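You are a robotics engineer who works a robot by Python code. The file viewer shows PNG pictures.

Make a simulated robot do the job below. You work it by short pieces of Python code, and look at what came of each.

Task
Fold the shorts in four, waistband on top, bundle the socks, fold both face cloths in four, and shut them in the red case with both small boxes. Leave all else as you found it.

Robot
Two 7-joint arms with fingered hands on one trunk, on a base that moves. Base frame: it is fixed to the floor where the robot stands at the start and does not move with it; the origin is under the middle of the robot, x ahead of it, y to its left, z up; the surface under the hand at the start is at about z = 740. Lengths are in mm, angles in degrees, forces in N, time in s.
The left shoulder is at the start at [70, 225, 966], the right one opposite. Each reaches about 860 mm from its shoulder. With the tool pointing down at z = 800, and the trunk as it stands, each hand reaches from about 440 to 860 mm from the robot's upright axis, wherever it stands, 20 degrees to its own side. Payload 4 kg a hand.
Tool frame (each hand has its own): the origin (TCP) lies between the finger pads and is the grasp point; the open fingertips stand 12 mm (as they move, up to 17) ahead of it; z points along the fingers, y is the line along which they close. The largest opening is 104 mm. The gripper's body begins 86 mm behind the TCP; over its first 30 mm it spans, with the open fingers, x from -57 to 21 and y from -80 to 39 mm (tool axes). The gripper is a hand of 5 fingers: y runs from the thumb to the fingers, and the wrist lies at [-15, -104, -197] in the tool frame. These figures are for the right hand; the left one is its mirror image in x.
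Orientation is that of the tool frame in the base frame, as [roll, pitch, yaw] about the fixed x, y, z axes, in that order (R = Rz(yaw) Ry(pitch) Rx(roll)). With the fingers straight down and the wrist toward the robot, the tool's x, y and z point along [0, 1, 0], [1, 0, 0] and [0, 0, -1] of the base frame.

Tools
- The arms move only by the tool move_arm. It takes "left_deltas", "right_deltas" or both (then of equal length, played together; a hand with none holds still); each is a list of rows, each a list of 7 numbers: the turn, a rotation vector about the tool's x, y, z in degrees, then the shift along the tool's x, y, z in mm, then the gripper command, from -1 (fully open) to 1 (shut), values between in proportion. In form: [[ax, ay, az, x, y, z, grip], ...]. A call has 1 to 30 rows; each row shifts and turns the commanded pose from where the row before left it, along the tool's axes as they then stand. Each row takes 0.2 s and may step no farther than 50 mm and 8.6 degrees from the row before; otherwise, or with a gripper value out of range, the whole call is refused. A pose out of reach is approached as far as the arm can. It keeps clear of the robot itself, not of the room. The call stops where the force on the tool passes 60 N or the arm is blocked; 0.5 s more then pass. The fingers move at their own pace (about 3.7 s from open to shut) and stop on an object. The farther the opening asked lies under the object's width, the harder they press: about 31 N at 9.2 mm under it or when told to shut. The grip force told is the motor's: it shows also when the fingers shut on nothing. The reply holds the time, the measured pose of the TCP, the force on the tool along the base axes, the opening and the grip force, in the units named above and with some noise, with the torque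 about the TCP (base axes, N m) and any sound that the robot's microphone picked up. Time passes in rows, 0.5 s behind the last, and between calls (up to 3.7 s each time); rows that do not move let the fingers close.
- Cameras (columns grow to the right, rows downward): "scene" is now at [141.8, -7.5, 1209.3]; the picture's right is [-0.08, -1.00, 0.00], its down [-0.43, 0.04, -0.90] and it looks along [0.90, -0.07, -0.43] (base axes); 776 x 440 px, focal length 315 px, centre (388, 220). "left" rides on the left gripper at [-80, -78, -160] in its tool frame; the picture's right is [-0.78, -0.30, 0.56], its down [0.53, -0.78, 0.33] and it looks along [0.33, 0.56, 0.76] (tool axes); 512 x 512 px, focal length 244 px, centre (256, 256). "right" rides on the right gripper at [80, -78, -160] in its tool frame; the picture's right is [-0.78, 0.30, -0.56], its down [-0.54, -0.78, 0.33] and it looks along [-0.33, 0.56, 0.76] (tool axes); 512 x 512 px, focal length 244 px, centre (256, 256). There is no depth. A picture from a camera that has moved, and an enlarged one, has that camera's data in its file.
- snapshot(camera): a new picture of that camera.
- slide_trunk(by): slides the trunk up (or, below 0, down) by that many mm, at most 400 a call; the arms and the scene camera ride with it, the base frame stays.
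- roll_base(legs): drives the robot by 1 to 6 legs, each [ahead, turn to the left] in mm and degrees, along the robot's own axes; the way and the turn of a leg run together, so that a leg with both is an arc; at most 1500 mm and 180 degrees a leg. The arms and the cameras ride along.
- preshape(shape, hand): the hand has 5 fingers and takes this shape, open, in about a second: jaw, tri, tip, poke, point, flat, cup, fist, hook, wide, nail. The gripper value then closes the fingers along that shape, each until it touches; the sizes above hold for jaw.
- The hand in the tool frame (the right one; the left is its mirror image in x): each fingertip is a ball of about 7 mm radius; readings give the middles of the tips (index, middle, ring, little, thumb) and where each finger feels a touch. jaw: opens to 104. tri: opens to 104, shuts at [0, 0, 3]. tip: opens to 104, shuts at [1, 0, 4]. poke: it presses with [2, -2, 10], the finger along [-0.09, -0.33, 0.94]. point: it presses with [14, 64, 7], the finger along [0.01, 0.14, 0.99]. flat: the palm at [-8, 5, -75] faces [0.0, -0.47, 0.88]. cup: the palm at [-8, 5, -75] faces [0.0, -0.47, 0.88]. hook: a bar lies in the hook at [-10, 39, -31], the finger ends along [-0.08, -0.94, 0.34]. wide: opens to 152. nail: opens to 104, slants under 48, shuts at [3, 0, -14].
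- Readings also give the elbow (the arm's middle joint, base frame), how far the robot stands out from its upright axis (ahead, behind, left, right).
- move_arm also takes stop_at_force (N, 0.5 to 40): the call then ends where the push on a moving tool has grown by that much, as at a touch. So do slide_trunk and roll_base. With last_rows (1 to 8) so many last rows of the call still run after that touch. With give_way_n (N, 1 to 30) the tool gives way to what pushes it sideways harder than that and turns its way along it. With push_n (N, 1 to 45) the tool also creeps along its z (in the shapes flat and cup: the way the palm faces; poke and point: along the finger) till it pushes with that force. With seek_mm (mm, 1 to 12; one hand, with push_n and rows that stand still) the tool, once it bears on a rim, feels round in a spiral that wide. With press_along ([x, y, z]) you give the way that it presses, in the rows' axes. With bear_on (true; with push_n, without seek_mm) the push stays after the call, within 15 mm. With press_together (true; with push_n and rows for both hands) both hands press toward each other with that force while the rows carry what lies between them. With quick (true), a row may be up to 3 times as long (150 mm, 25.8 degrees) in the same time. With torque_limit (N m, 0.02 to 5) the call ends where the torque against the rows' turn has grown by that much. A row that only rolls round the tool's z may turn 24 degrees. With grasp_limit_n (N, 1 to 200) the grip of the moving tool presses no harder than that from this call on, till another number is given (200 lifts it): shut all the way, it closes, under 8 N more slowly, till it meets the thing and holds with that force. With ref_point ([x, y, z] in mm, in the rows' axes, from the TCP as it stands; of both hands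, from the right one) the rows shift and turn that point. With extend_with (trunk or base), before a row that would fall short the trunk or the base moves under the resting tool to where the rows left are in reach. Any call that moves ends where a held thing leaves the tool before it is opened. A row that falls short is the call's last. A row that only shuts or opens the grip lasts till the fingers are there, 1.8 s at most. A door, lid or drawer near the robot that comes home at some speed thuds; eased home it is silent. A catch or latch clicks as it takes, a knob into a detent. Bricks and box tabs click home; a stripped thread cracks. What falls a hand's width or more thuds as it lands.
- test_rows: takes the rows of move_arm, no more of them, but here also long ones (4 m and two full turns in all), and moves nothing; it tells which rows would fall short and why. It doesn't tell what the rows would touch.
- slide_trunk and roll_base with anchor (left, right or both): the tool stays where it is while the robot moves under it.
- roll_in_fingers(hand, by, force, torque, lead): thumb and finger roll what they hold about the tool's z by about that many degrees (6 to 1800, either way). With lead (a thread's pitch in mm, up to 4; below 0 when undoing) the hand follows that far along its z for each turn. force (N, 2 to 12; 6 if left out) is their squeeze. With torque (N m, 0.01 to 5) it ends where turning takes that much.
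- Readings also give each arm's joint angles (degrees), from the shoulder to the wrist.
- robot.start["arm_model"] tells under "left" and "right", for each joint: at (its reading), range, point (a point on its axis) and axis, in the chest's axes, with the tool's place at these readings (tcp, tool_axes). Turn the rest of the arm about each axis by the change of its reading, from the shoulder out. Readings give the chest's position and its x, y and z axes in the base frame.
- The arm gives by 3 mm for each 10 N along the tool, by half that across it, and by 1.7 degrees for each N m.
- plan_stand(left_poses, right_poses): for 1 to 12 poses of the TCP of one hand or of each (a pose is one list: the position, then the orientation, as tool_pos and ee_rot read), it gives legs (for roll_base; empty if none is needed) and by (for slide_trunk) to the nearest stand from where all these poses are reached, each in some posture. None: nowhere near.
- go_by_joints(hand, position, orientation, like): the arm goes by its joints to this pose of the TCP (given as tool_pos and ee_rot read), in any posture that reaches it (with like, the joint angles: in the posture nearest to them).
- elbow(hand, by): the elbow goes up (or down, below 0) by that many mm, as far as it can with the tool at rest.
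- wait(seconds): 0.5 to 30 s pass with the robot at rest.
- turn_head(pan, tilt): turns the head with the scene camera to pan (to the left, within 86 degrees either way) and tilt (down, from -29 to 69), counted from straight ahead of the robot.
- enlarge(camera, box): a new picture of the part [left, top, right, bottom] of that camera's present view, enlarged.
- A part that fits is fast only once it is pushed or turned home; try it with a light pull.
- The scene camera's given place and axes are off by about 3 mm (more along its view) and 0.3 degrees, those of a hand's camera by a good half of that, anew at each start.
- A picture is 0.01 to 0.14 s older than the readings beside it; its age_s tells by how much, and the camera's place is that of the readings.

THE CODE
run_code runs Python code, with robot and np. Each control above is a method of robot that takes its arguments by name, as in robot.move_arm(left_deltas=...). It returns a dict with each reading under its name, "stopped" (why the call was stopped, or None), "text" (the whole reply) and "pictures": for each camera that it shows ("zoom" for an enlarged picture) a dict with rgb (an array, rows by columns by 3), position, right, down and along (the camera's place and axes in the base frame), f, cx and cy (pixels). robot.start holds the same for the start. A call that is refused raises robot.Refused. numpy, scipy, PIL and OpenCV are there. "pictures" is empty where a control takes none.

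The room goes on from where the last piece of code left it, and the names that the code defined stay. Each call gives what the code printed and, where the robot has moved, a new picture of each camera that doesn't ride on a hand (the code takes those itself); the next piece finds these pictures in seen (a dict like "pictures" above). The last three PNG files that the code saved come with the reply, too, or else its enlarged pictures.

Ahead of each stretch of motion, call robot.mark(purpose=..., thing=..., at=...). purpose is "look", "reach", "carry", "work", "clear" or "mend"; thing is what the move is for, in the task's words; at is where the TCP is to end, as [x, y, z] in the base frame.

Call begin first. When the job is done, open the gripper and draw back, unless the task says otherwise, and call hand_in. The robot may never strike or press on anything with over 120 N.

Request:
begin()

```text
The code runs in /workdir/runs/start0.
clock: 0.0
left_tool_pos: [542.5, 278.5, 1208.5]
left_ee_rot: [180.0, 0.1, 89.7]
left_ft_force: [0.0, 0.0, 0.0]
left_ft_torque: [0.0, 0.0, 0.0]
left_width: 103.7
left_gripper_force: 0.1
left_shape: jaw
left_fingertips: [[-6.3, 58.5, 2.7], [11.5, 58.6, 3.9], [27.3, 60.0, 0.3], [42.0, 57.2, -19.2], [0.3, -59.7, 1.1]]
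left_joint angles: [144.5, 34.9, -99.2, 58.6, 102.0, -98.1, 23.3]
left_elbow: [236.0, 398.0, 1193.0]
right_tool_pos: [474.9, -182.7, 1212.4]
right_ee_rot: [179.9, 0.0, 90.0]
right_ft_force: [0.0, 0.0, 0.0]
right_ft_torque: [0.0, 0.0, 0.0]
right_width: 103.7
right_gripper_force: 0.1
right_shape: jaw
right_fingertips: [[5.9, 57.5, 3.0], [-11.3, 59.3, 4.1], [-27.8, 59.1, 0.0], [-43.2, 56.7, -19.0], [0.8, -58.4, 2.4]]
right_joint angles: [152.6, 32.1, -101.5, 73.7, -70.0, 98.3, -139.2]
right_elbow: [207.0, -384.0, 1222.0]
trunk travel left (down, up): [-461.0, 479.0]
robot x, y, heading: [-3.6, 2.4, 0.2]
stands out: [620.0, 270.0, 470.0, 460.0]
chest position: [0.2, -0.0, 965.9]
chest axes: [[1.0, 0.0, -0.0001], [0.0, 1.0, 0.0], [0.0001, 0.0, 1.0]]
head pan, tilt: [-4.8, 25.7]
at 0 s; pictures: scene
```

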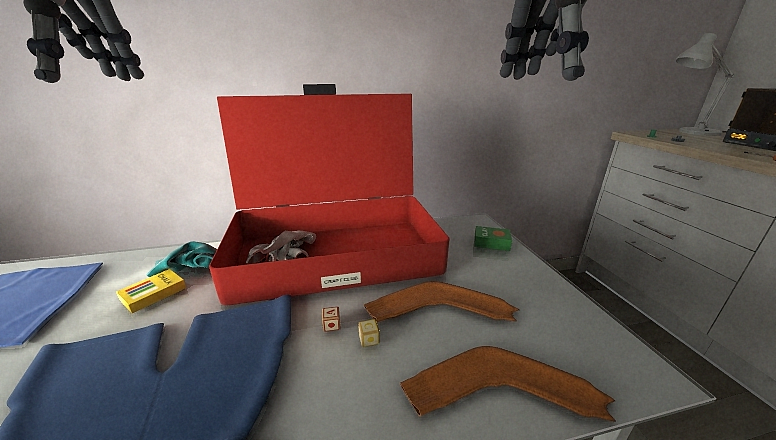

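```python
from PIL import Image
import json
print(robot.start.keys())
print(json.dumps({k:v for k,v in robot.start.items() if k not in('pictures','text')}, default=str)[:5000])
def save(p,name,scale=1):
    im=Image.fromarray(np.asarray(p['rgb']).astype(np.uint8))
    if scale!=1: im=im.resize((int(im.width*scale),int(im.height*scale)),Image.LANCZOS)
    im.save(name)
r=robot.snapshot(camera='scene'); S0=r['pictures']['scene']; save(S0,'s0.png',2)
print({k:v for k,v in S0.items() if k!='rgb'})
r=robot.snapshot(camera='left'); L0=r['pictures']['left']; save(L0,'l0.png',2)
r=robot.snapshot(camera='right'); R0=r['pictures']['right']; save(R0,'r0.png',2)
print({k:v for k,v in L0.items() if k!='rgb'})
```

```text
dict_keys(['stopped', 'text', 'clock', 'left_tool_pos', 'left_ee_rot', 'left_ft_force', 'left_ft_torque', 'left_width', 'left_gripper_force', 'left_shape', 'left_fingertips', 'left_joint angles', 'left_elbow', 'right_tool_pos', 'right_ee_rot', 'right_ft_force', 'right_ft_torque', 'right_width', 'right_gripper_force', 'right_shape', 'right_fingertips', 'right_joint angles', 'right_elbow', 'trunk travel left (down, up)', 'robot x, y, heading', 'stands out', 'chest position', 'chest axes', 'head pan, tilt', 'pictures', 'arm_model'])
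{"stopped": null, "clock": 0.0, "left_tool_pos": [542.5, 278.5, 1208.5], "left_ee_rot": [180.0, 0.1, 89.7], "left_ft_force": [0.0, 0.0, 0.0], "left_ft_torque": [0.0, 0.0, 0.0], "left_width": 103.7, "left_gripper_force": 0.1, "left_shape": "jaw", "left_fingertips": [[-6.3, 58.5, 2.7], [11.5, 58.6, 3.9], [27.3, 60.0, 0.3], [42.0, 57.2, -19.2], [0.3, -59.7, 1.1]], "left_joint angles": [144.5, 34.9, -99.2, 58.6, 102.0, -98.1, 23.3], "left_elbow": [236.0, 398.0, 1193.0], "right_tool_pos": [474.9, -182.7, 1212.4], "right_ee_rot": [179.9, 0.0, 90.0], "right_ft_force": [0.0, 0.0, 0.0], "right_ft_torque": [0.0, 0.0, 0.0], "right_width": 103.7, "right_gripper_force": 0.1, "right_shape": "jaw", "right_fingertips": [[5.9, 57.5, 3.0], [-11.3, 59.3, 4.1], [-27.8, 59.1, 0.0], [-43.2, 56.7, -19.0], [0.8, -58.4, 2.4]], "right_joint angles": [152.6, 32.1, -101.5, 73.7, -70.0, 98.3, -139.2], "right_elbow": [207.0, -384.0, 1222.0], "trunk travel left (down, up)": [-461.0, 479.0], "robot x, y, heading": [-3.6, 2.4, 0.2], "stands out": [620.0, 270.0, 470.0, 460.0], "chest position": [0.2, -0.0, 965.9], "chest axes": [[1.0, 0.0, -0.0001], [0.0, 1.0, 0.0], [0.0001, 0.0, 1.0]], "head pan, tilt": [-4.8, 25.7], "arm_model": {"left": {"at": [144.48, 34.94, -99.2, 58.61, 101.98, -98.13, 23.27], "range": [[-66.0, 170.0], [-23.0, 147.0], [-147.0, 147.0], [2.0, 144.0], [-164.0, 164.0], [-115.0, 115.0], [-172.0, 172.0]], "point": [[69.9, 155.0, 0.1], [69.9, 225.0, 0.1], [117.0, 281.7, 66.1], [236.2, 397.8, 227.6], [302.9, 377.1, 300.8], [437.7, 294.3, 440.1], [470.8, 294.1, 396.2]], "axis": [[0.0, -1.0, 0.0], [-0.814, 0.0, 0.5809], [-0.4761, -0.5727, -0.6673], [0.7503, 0.1311, -0.6479], [-0.6395, 0.3925, -0.6611], [-0.3197, -0.9178, -0.2356], [-0.6017, 0.0045, 0.7987]], "slides": [false, false, false, false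, false, false, false], "tcp": [542.1, 278.4, 242.9], "tool_axes": [[0.0045, 1.0, -0.0023], [1.0, -0.0045, -0.0001], [-0.0001, -0.0023, -1.0]]}, "right": {"at": [152.62, 32.1, -101.53, 73.71, -70.01, 98.3, -139.16], "range": [[-66.0, 170.0], [-23.0, 147.0], [-147.0, 147.0], [2.0, 144.0], [-164.0, 164.0], [-115.0, 115.0], [-172.0, 172.0]], "point": [[69.9, -155.0, 0.1], [69.9, -225.0, 0.1], [108.4, -277.7, 74.5], [206.7, -383.8, 255.7], [262.4, -334.4, 324.3], [369.8, -197.9, 443.7], [403.0, -197.9, 399.9]], "axis": [[0.0, -1.0, 0.0], [0.888, 0.0, -0.4598], [0.3895, -0.5315, 0.7522], [-0.8213, 0.1693, 0.5448], [0.5094, 0.6476, 0.5667], [-0.5222, 0.7561, -0.3946], [0.6032, 0.0005, -0.7976]], "slides": [false, false, false, false, false, false, false], "tcp": [474.6, -182.9, 246.7], "tool_axes": [[-0.0008, 1.0, -0.0001], [1.0, 0.0008, 0.0018], [0.0018, -0.0001, -1.0]]}}}
{'position': array([ 141.8,   -7.5, 1209.3]), 'right': array([-8.300e-02, -9.966e-01,  1.000e-04]), 'down': array([-0.4323,  0.0359, -0.901 ]), 'along': array([ 0.8979, -0.0748, -0.4338]), 'f': 315.0, 'cx': 388.0, 'cy': 220.0, 'age_s': 0.04}
{'position': array([ 463.7,  199.1, 1368.8]), 'right': array([-0.2999, -0.7769, -0.5536]), 'down': array([-0.7752,  0.5367, -0.3333]), 'along': array([ 0.556 ,  0.3292, -0.7632]), 'f': 244.3, 'cx': 256.0, 'cy': 256.0, 'age_s': 0.038}
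at 0 s; pictures: s0.png, l0.png, r0.png
```

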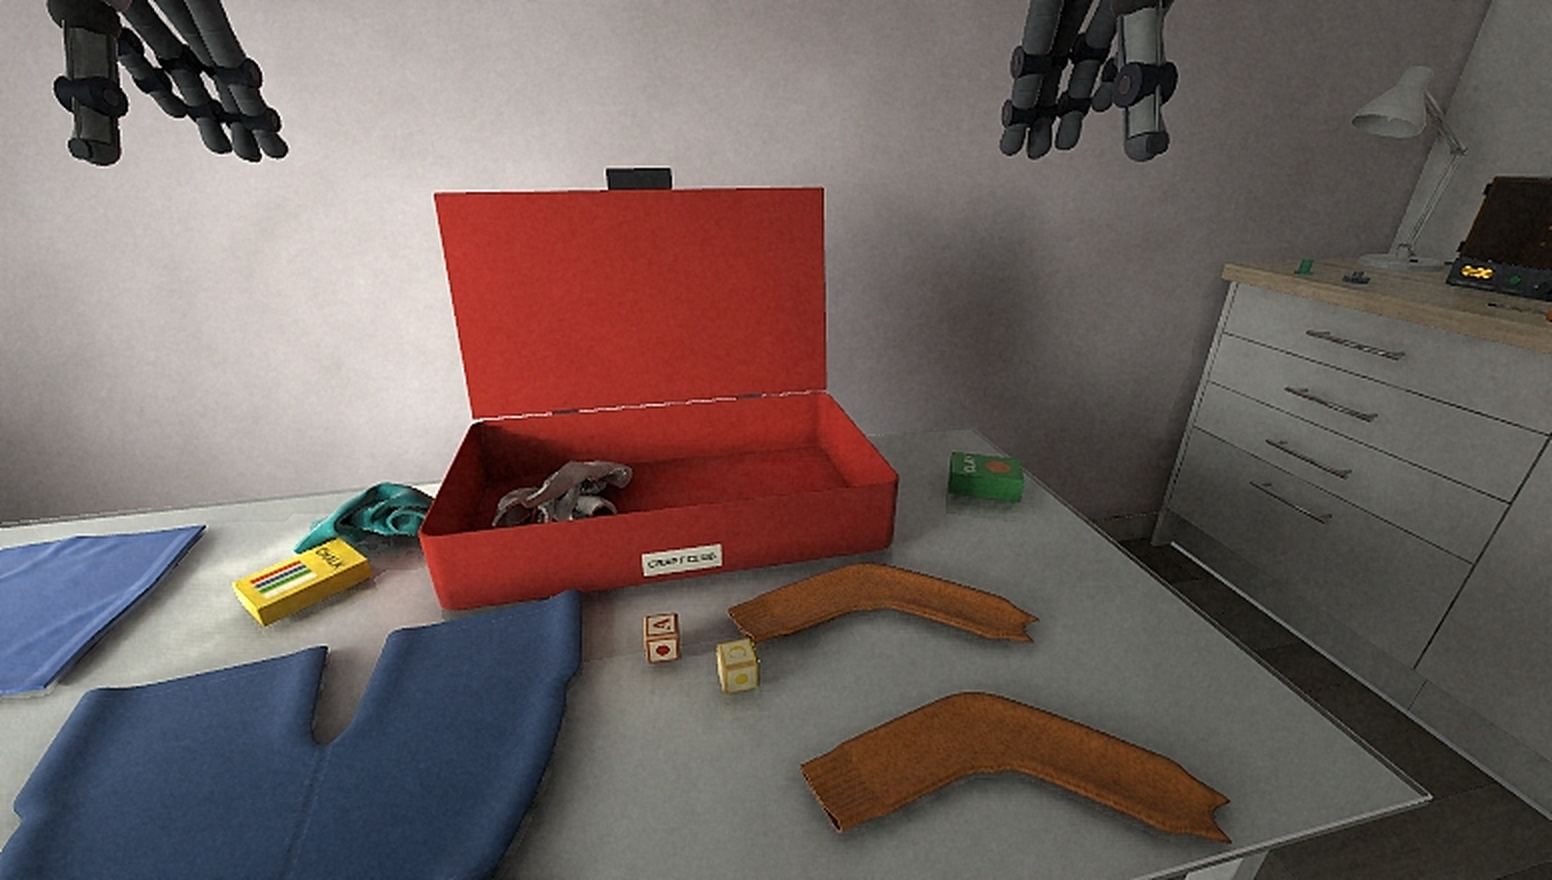

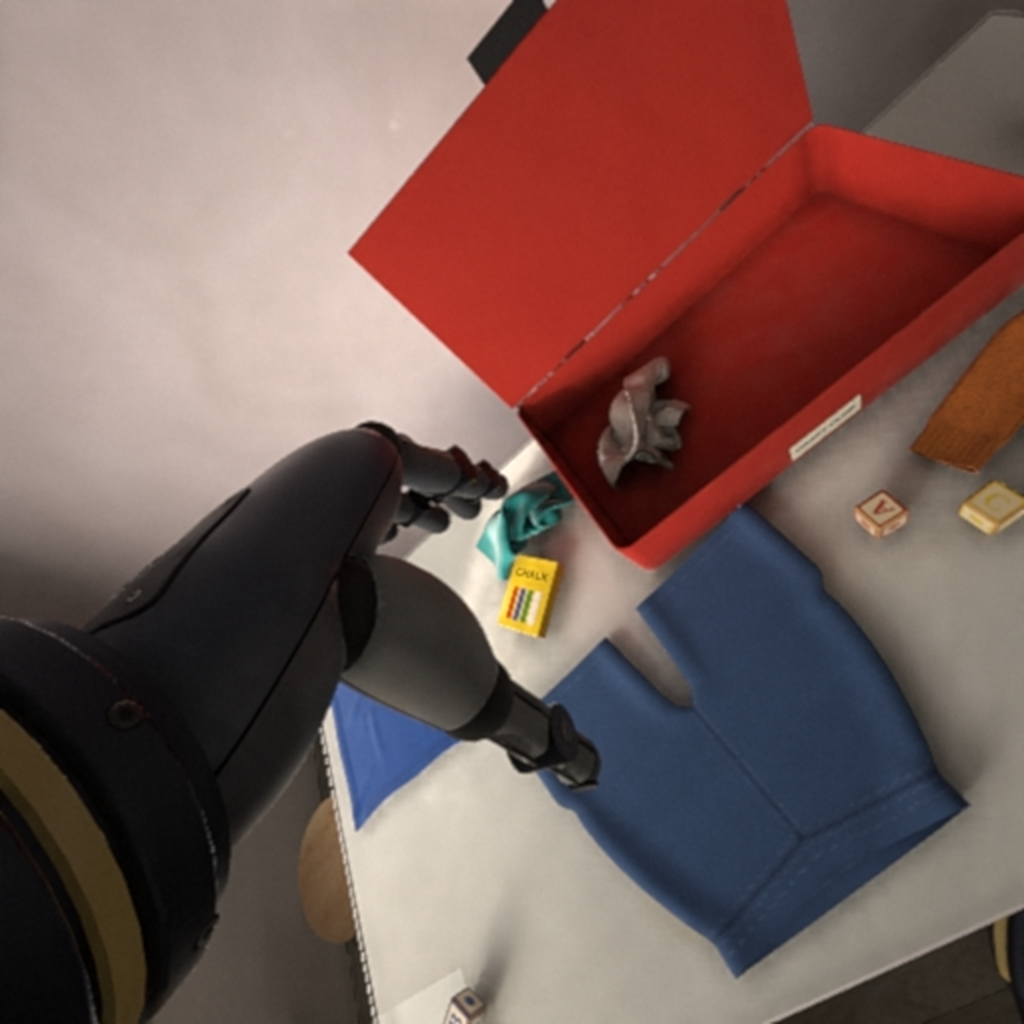

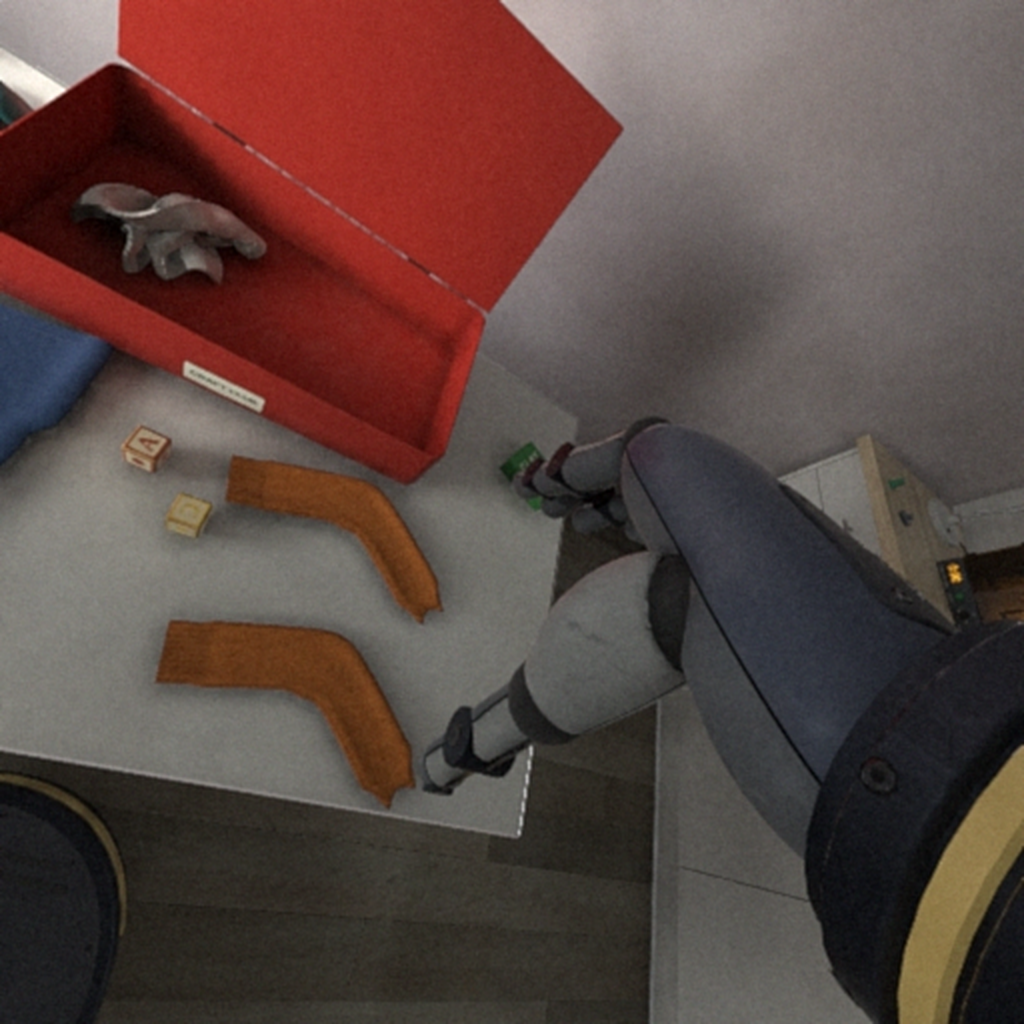

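```python
robot.mark(purpose="look", thing="the things on the table", at=[542,278,1208])
r=robot.turn_head(pan=35,tilt=45)
print(r['text'])
r=robot.snapshot(camera='scene'); S1=r['pictures']['scene']; save(S1,'s1.png',2)
print({k:v for k,v in S1.items() if k!='rgb'})
```

```text
clock: 1.5
left_tool_pos: [542.5, 278.5, 1208.6]
left_ee_rot: [180.0, 0.1, 89.7]
left_ft_force: [0.2, 0.1, -0.3]
left_ft_torque: [-0.02, 0.01, -0.01]
left_width: 103.7
left_gripper_force: 0.0
left_shape: jaw
left_fingertips: [[-6.3, 58.5, 2.7], [11.5, 58.6, 3.9], [27.3, 60.0, 0.3], [42.0, 57.2, -19.2], [0.3, -59.7, 1.1]]
left_joint angles: [144.5, 34.9, -99.2, 58.6, 102.0, -98.1, 23.3]
left_elbow: [236.0, 398.0, 1193.0]
right_tool_pos: [474.9, -182.8, 1212.4]
right_ee_rot: [179.9, 0.0, 90.0]
right_ft_force: [0.1, 0.0, 0.0]
right_ft_torque: [0.0, 0.01, 0.0]
right_width: 103.7
right_gripper_force: 0.0
right_shape: jaw
right_fingertips: [[5.9, 57.5, 3.0], [-11.3, 59.3, 4.1], [-27.8, 59.1, 0.0], [-43.2, 56.7, -19.0], [0.8, -58.4, 2.4]]
right_joint angles: [152.6, 32.1, -101.5, 73.7, -70.0, 98.3, -139.2]
right_elbow: [207.0, -384.0, 1222.0]
trunk travel left (down, up): [-461.0, 479.0]
robot x, y, heading: [-3.6, 2.4, 0.2]
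stands out: [620.0, 270.0, 470.0, 460.0]
chest position: [0.2, -0.0, 965.9]
chest axes: [[1.0, 0.0, -0.0001], [0.0, 1.0, 0.0], [0.0001, 0.0, 1.0]]
head pan, tilt: [35.0, 45.0]
{'position': array([ 116.7,   46.8, 1179.9]), 'right': array([ 5.743e-01, -8.187e-01, -1.000e-04]), 'down': array([-0.5788, -0.406 , -0.7072]), 'along': array([ 0.5789,  0.4062, -0.707 ]), 'f': 315.0, 'cx': 388.0, 'cy': 220.0, 'age_s': 0.038}
at 1 s; pictures: scene, s1.png
```

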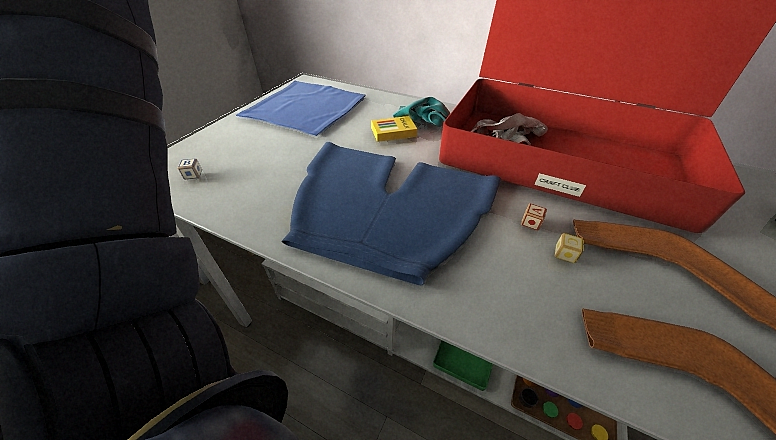

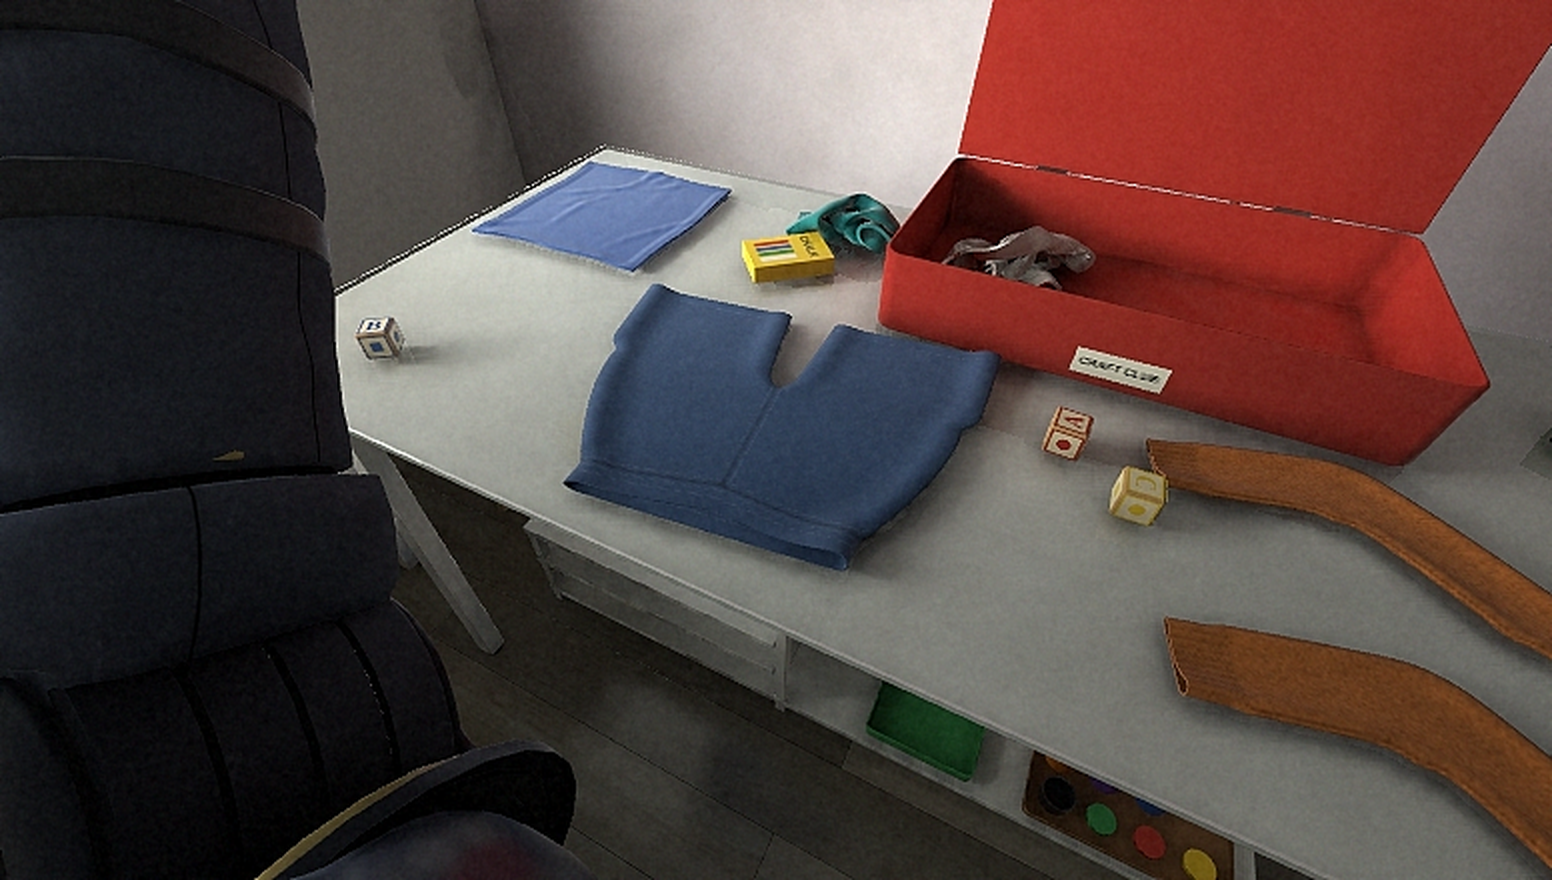

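```python
def zoom(cam,box,name=None):
    r=robot.enlarge(camera=cam,box=list(box))
    p=r['pictures']['zoom']
    if name: save(p,name)
    return p
Z1=zoom('scene',[450,85,580,165],'z1.png')
Z2=zoom('scene',[355,80,465,150],'z2.png')
Z3=zoom('scene',[225,60,385,150],'z3.png')
print(Z1['rgb'].shape,{k:v for k,v in Z1.items() if k!='rgb'})
```

```text
(440, 776, 3) {'position': array([ 116.7,   46.8, 1179.9]), 'right': array([ 5.743e-01, -8.187e-01, -1.000e-04]), 'down': array([-0.5788, -0.406 , -0.7072]), 'along': array([ 0.5789,  0.4062, -0.707 ]), 'f': 1732.7, 'cx': -310.5, 'cy': 742.5, 'age_s': 0.038}
at 1 s; pictures: z1.png, z2.png, z3.png
```

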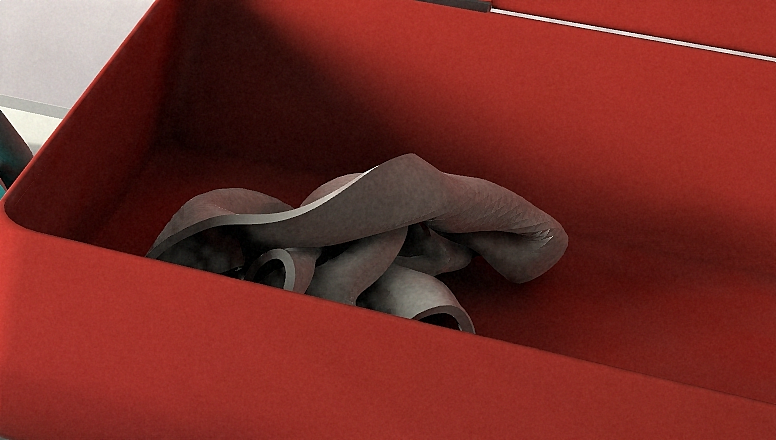

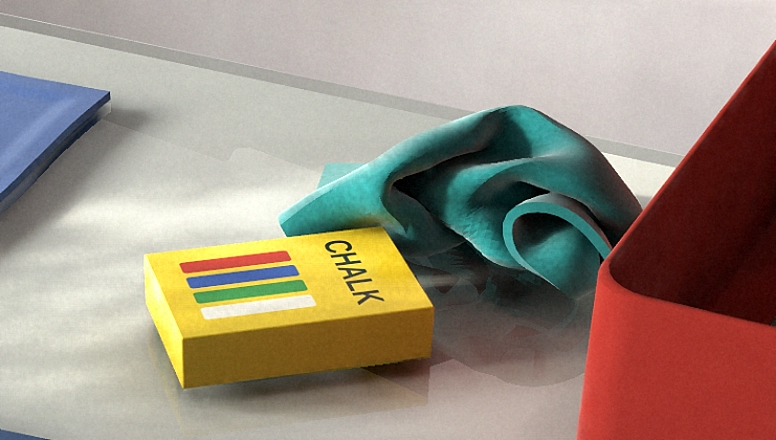

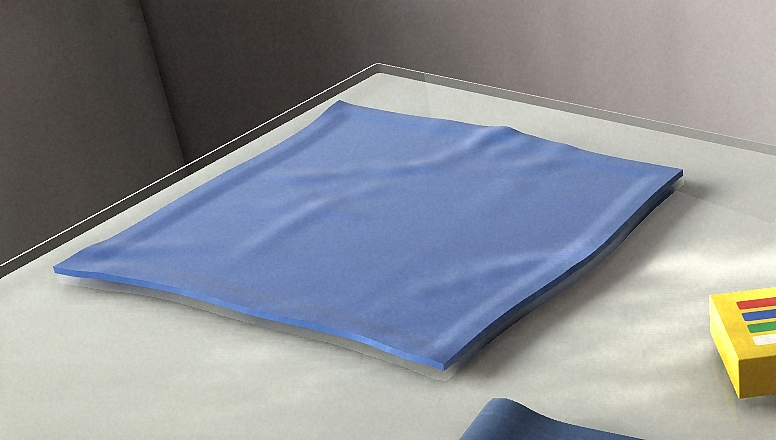

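```python
ZL1=zoom('left',[280,165,365,250],'z1.png')
ZL2=zoom('left',[225,220,310,305],'z2.png')
ZR1=zoom('right',[30,65,140,175],'z3.png')
```

```text
at 1 s; pictures: z1.png, z2.png, z3.png
```

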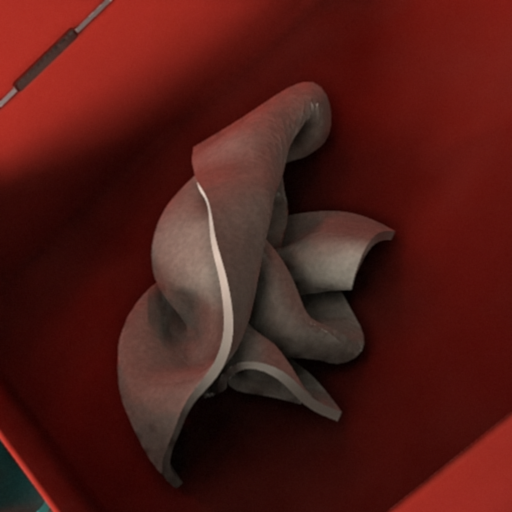

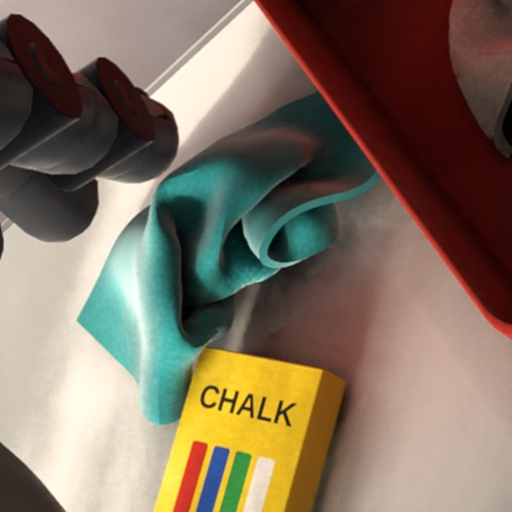

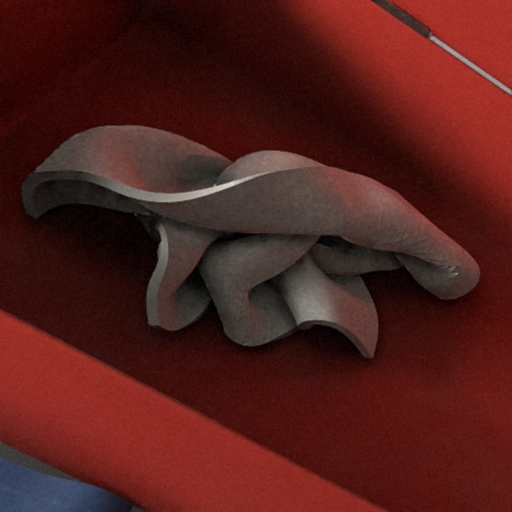

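```python
import cv2
from PIL import ImageDraw
def ray(p,u,v):
    d=np.array(p['along'])+np.array(p['right'])*(u-p['cx'])/p['f']+np.array(p['down'])*(v-p['cy'])/p['f']
    return np.array(p['position'],float),d/np.linalg.norm(d)
def onz(p,u,v,z=740):
    o,d=ray(p,u,v); return o+d*(z-o[2])/d[2]
def proj(p,X):
    X=np.asarray(X,float)-np.array(p['position'])
    zc=X@np.array(p['along'])
    return np.stack([p['cx']+p['f']*(X@np.array(p['right']))/zc,p['cy']+p['f']*(X@np.array(p['down']))/zc],-1)
def tri(*obs):
    A=np.zeros((3,3));b=np.zeros(3);rs=[]
    for p,u,v in obs:
        o,d=ray(p,u,v);M=np.eye(3)-np.outer(d,d);A+=M;b+=M@o;rs.append((o,M))
    X=np.linalg.solve(A,b)
    return X.round(1),[round(float(np.linalg.norm(M@(X-o))),1) for o,M in rs]
def top(p,xr,yr,z=740,s=1.0,name=None,grid=50,pts=(),gain=1.0):
    # top-down: up = +x, left = +y
    H=int((xr[1]-xr[0])*s);W=int((yr[1]-yr[0])*s)
    xs=xr[1]-(np.arange(H)+.5)/s; ys=yr[1]-(np.arange(W)+.5)/s
    X,Y=np.meshgrid(xs,ys,indexing='ij')
    P=np.stack([X,Y,np.full_like(X,z)],-1)
    uv=proj(p,P).astype(np.float32)-0.5
    zc=(P-np.array(p['position']))@np.array(p['along'])
    uv[zc<=1]=-10
    im=cv2.remap(np.asarray(p['rgb']).astype(np.uint8),uv[...,0],uv[...,1],cv2.INTER_CUBIC)
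    if gain!=1: im=np.clip(im.astype(float)*gain,0,255).astype(np.uint8)
    im=Image.fromarray(im); d=ImageDraw.Draw(im,'RGBA')
    if grid:
        for x in range(int(np.ceil(xr[0]/grid)*grid),int(xr[1]),grid):
            yy=(xr[1]-x)*s; d.line([(0,yy),(W,yy)],fill=(255,255,0,70)); d.text((2,yy-11),str(x),fill=(255,255,0,255))
        for y in range(int(np.ceil(yr[0]/grid)*grid),int(yr[1]),grid):
            xx=(yr[1]-y)*s; d.line([(xx,0),(xx,H)],fill=(255,255,0,70)); d.text((xx+2,2),str(y),fill=(255,255,0,255))
    for q in pts:
        xx=(yr[1]-q[1])*s;yy=(xr[1]-q[0])*s; d.ellipse([xx-3,yy-3,xx+3,yy+3],outline=(255,0,255,255),width=2)
    if name: im.save(name)
    return im
top(S1,(200,1200),(-600,1000),name='t1.png')
top(S0,(200,1200),(-700,900),name='t2.png')
top(L0,(200,1200),(-600,1000),name='t3.png')
# table height from sock corners and so on
print(tri((S0,802/2,763/2),(S1,1165/2,618/2),(R0,171/2,620/2)))
print(tri((S0,842/2,832/2),(S1,1186/2,697/2),(R0,156/2,682/2)))
print(tri((S0,1229/2,842/2),(R0,389/2,808/2)))
print('table corner',tri((S0,1432/2,798/2),(R0,519/2,836/2)))
print('shorts',tri((S1,565/2,484/2),(L0,738/2,977/2)),tri((S1,847/2,570/2),(L0,968/2,803/2)))
print('blue',tri((S1,632/2,271/2),(S0,48/2,690/2)),tri((S1,731/2,190/2),(S0,206/2,527/2)),tri((S1,472/2,232/2),(L0,357/2,829/2)))
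```

```text
(array([488.7, -57.1, 744.2]), [2.1, 1.8, 0.3])
(array([431.4, -81. , 743.8]), [0.6, 0.7, 0.2])
(array([ 404.5, -368.5,  737.4]), [1.4, 1.4])
table corner (array([ 428.6, -564.2,  729.2]), [1.8, 1.8])
shorts (array([315. , 422.2, 745.8]), [1.1, 1.1]) (array([385.4, 165.9, 742. ]), [1.0, 1.0])
blue (array([650.5, 668.1, 720.8]), [1.2, 1.2]) (array([923. , 704.1, 731.9]), [0.2, 0.2]) (array([580.9, 928.3, 734. ]), [0.4, 0.4])
at 1 s; pictures: t1.png, t2.png, t3.png
```

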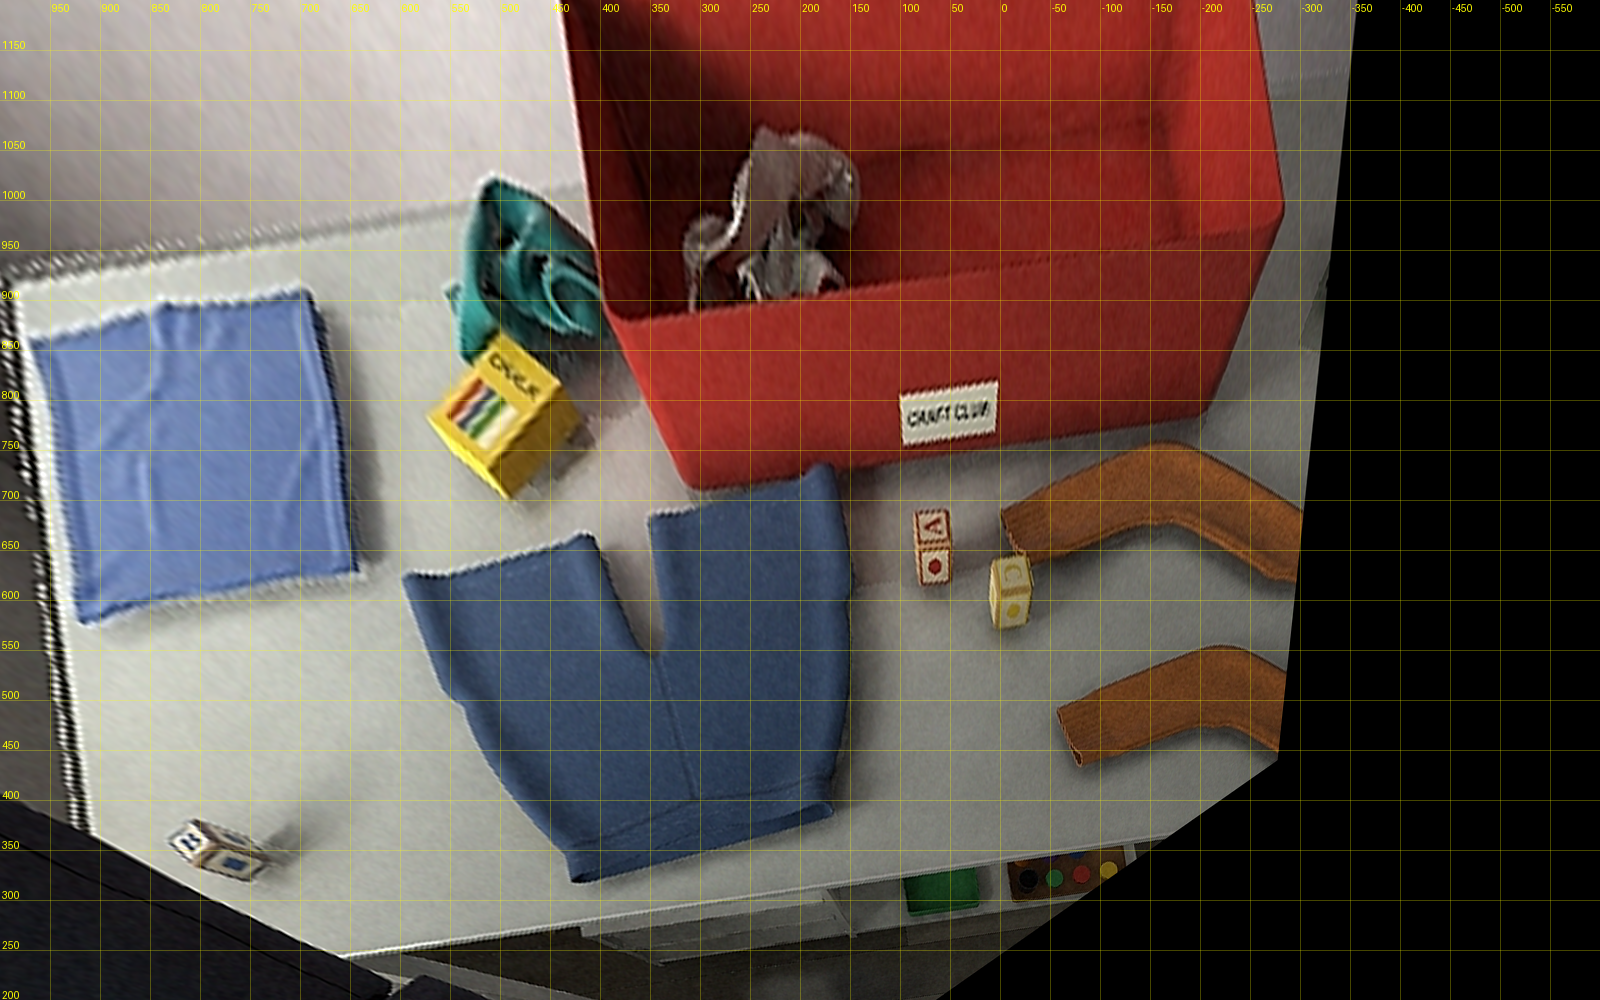

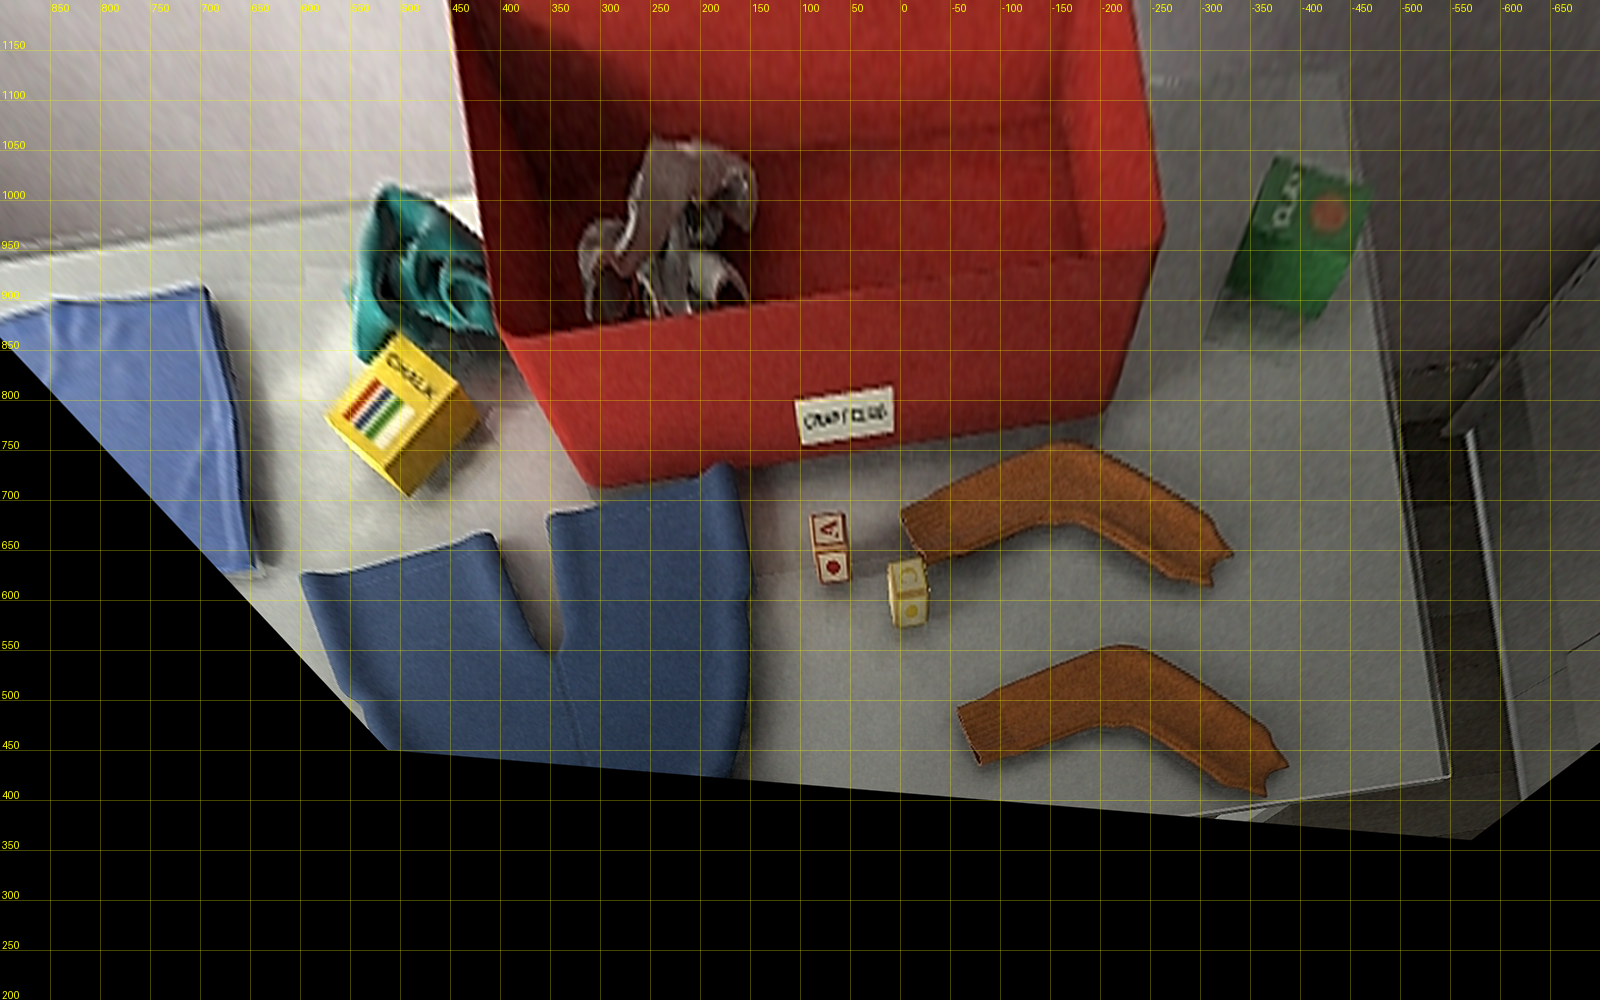

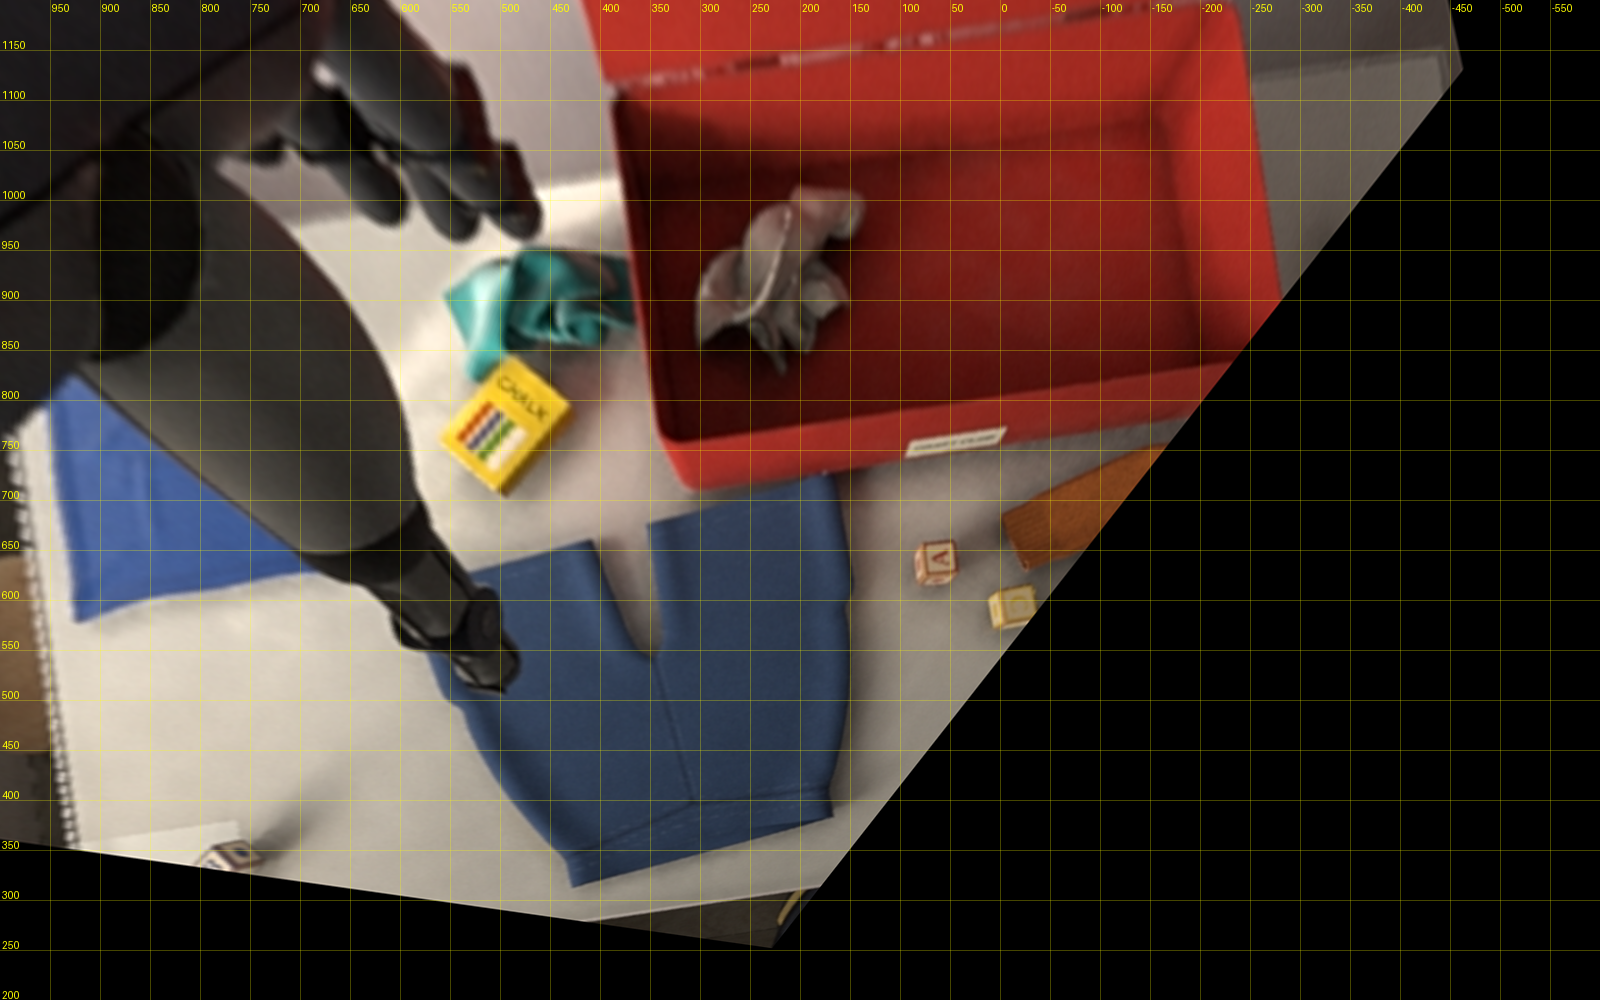

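```python
Z=zoom('scene',[290,90,375,138],'z1.png')
Z=zoom('scene',[390,90,455,127],'z2.png')
Z=zoom('left',[150,335,235,420],'z3.png')
```

```text
at 1 s; pictures: z1.png, z2.png, z3.png
```

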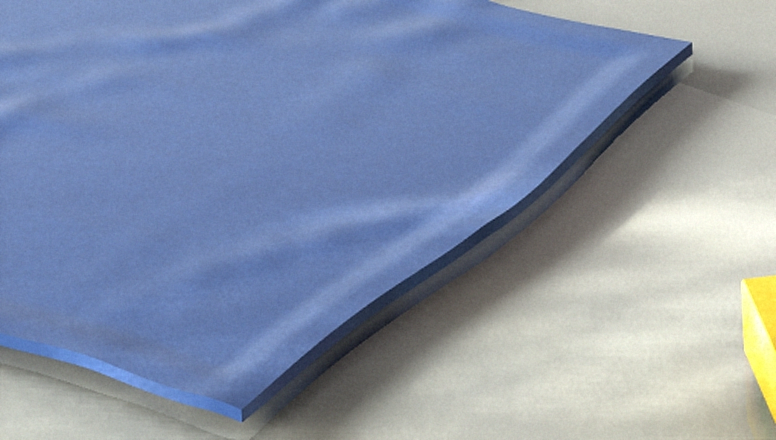

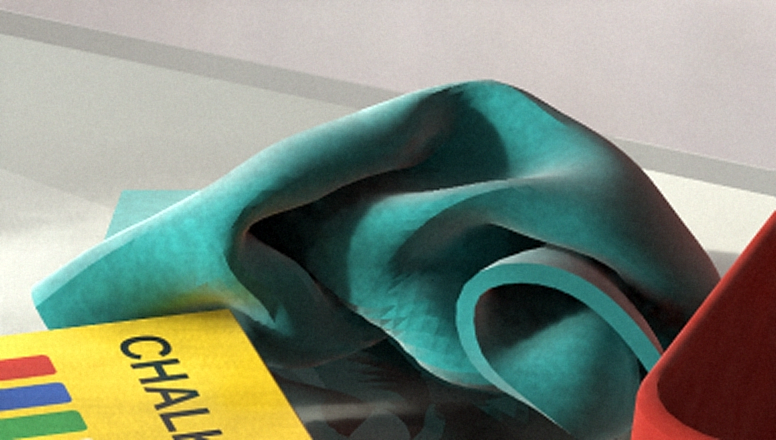

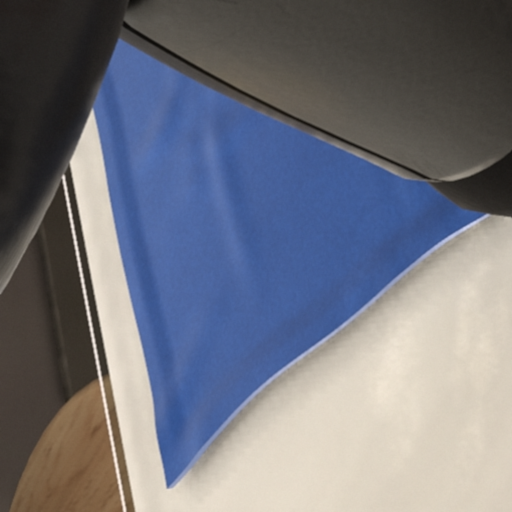

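```python
Z=zoom('scene',[255,250,475,400],'z1.png')
Z=zoom('scene',[420,320,630,440],'z2.png')
r=robot.turn_head(pan=-35,tilt=35)
r=robot.snapshot(camera='scene'); S2=r['pictures']['scene']; save(S2,'s2.png',2)
```

```text
at 3 s; pictures: scene, z1.png, z2.png, s2.png
```

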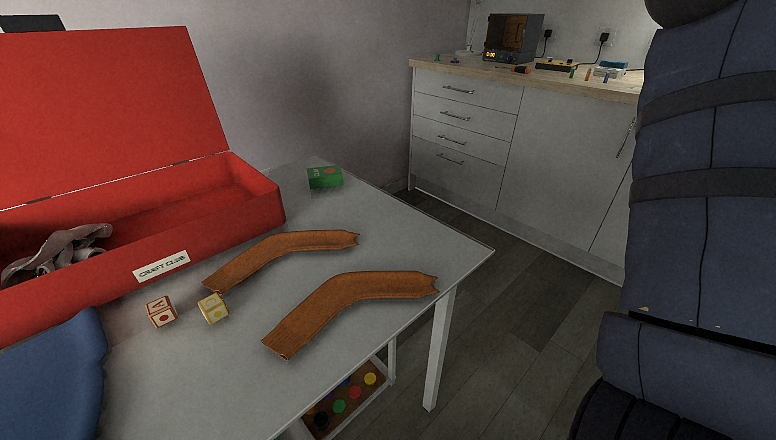

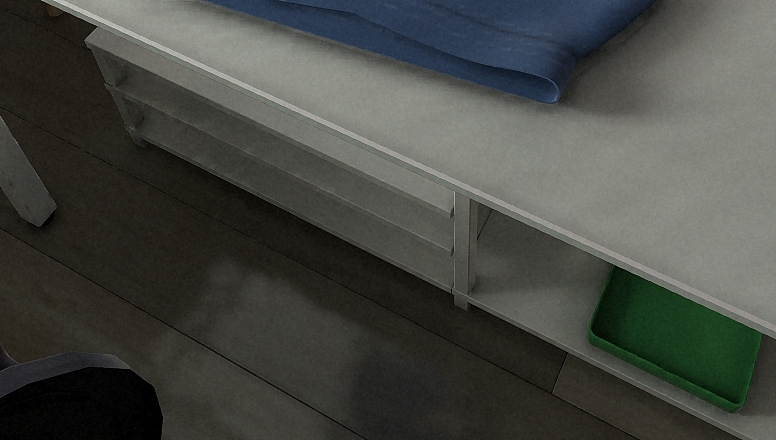

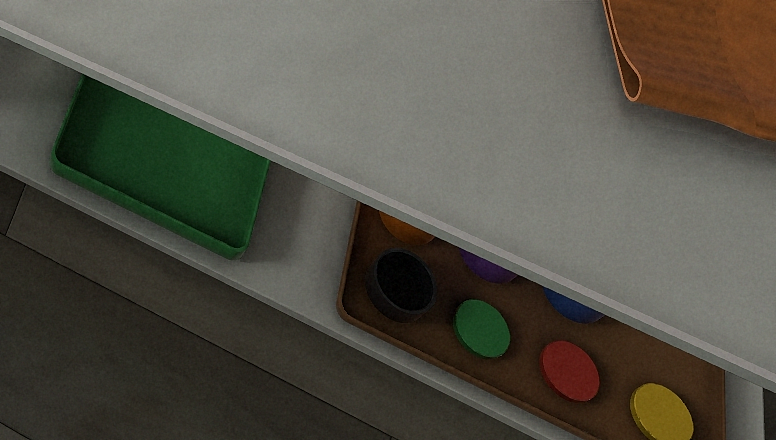

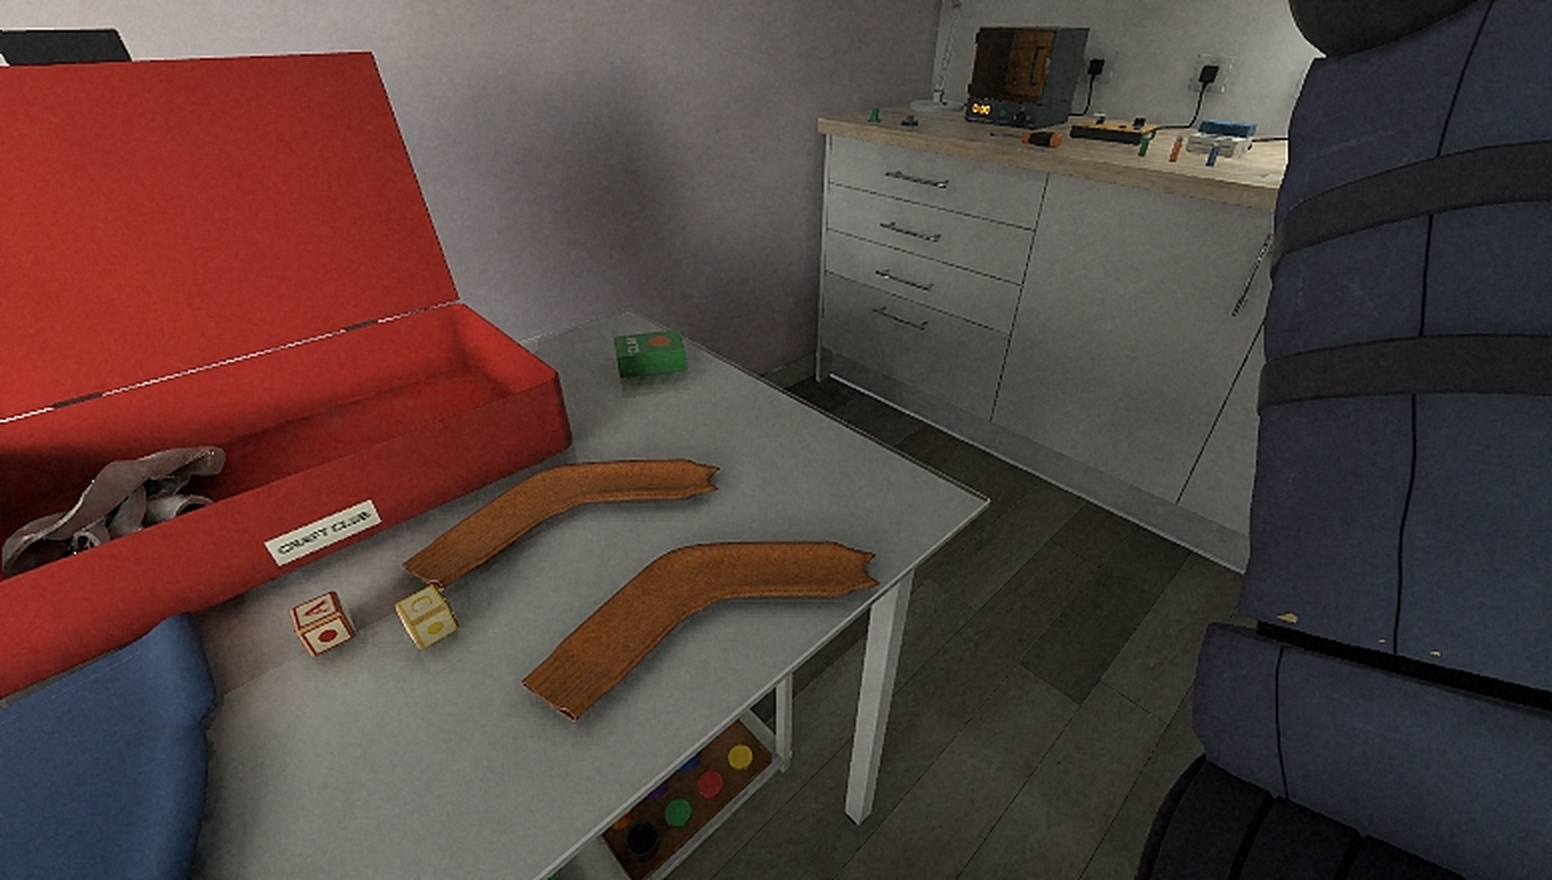

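```python
def enh(p,name,scale=2,gamma=0.7):
    a=np.asarray(p['rgb']).astype(float)/255
    a=np.clip(a/np.percentile(a,99.5),0,1)**gamma
    im=Image.fromarray((a*255).astype(np.uint8)).resize((int(a.shape[1]*scale),int(a.shape[0]*scale)),Image.LANCZOS); im.save(name)
Z=zoom('scene',[0,215,125,286]); enh(Z,'z1.png')
Zs=zoom('scene',[250,255,450,368]); enh(Zs,'z2.png')
Zg=zoom('scene',[270,145,380,207]); enh(Zg,'z3.png')
```

```text
at 3 s; pictures: z1.png, z2.png, z3.png
```

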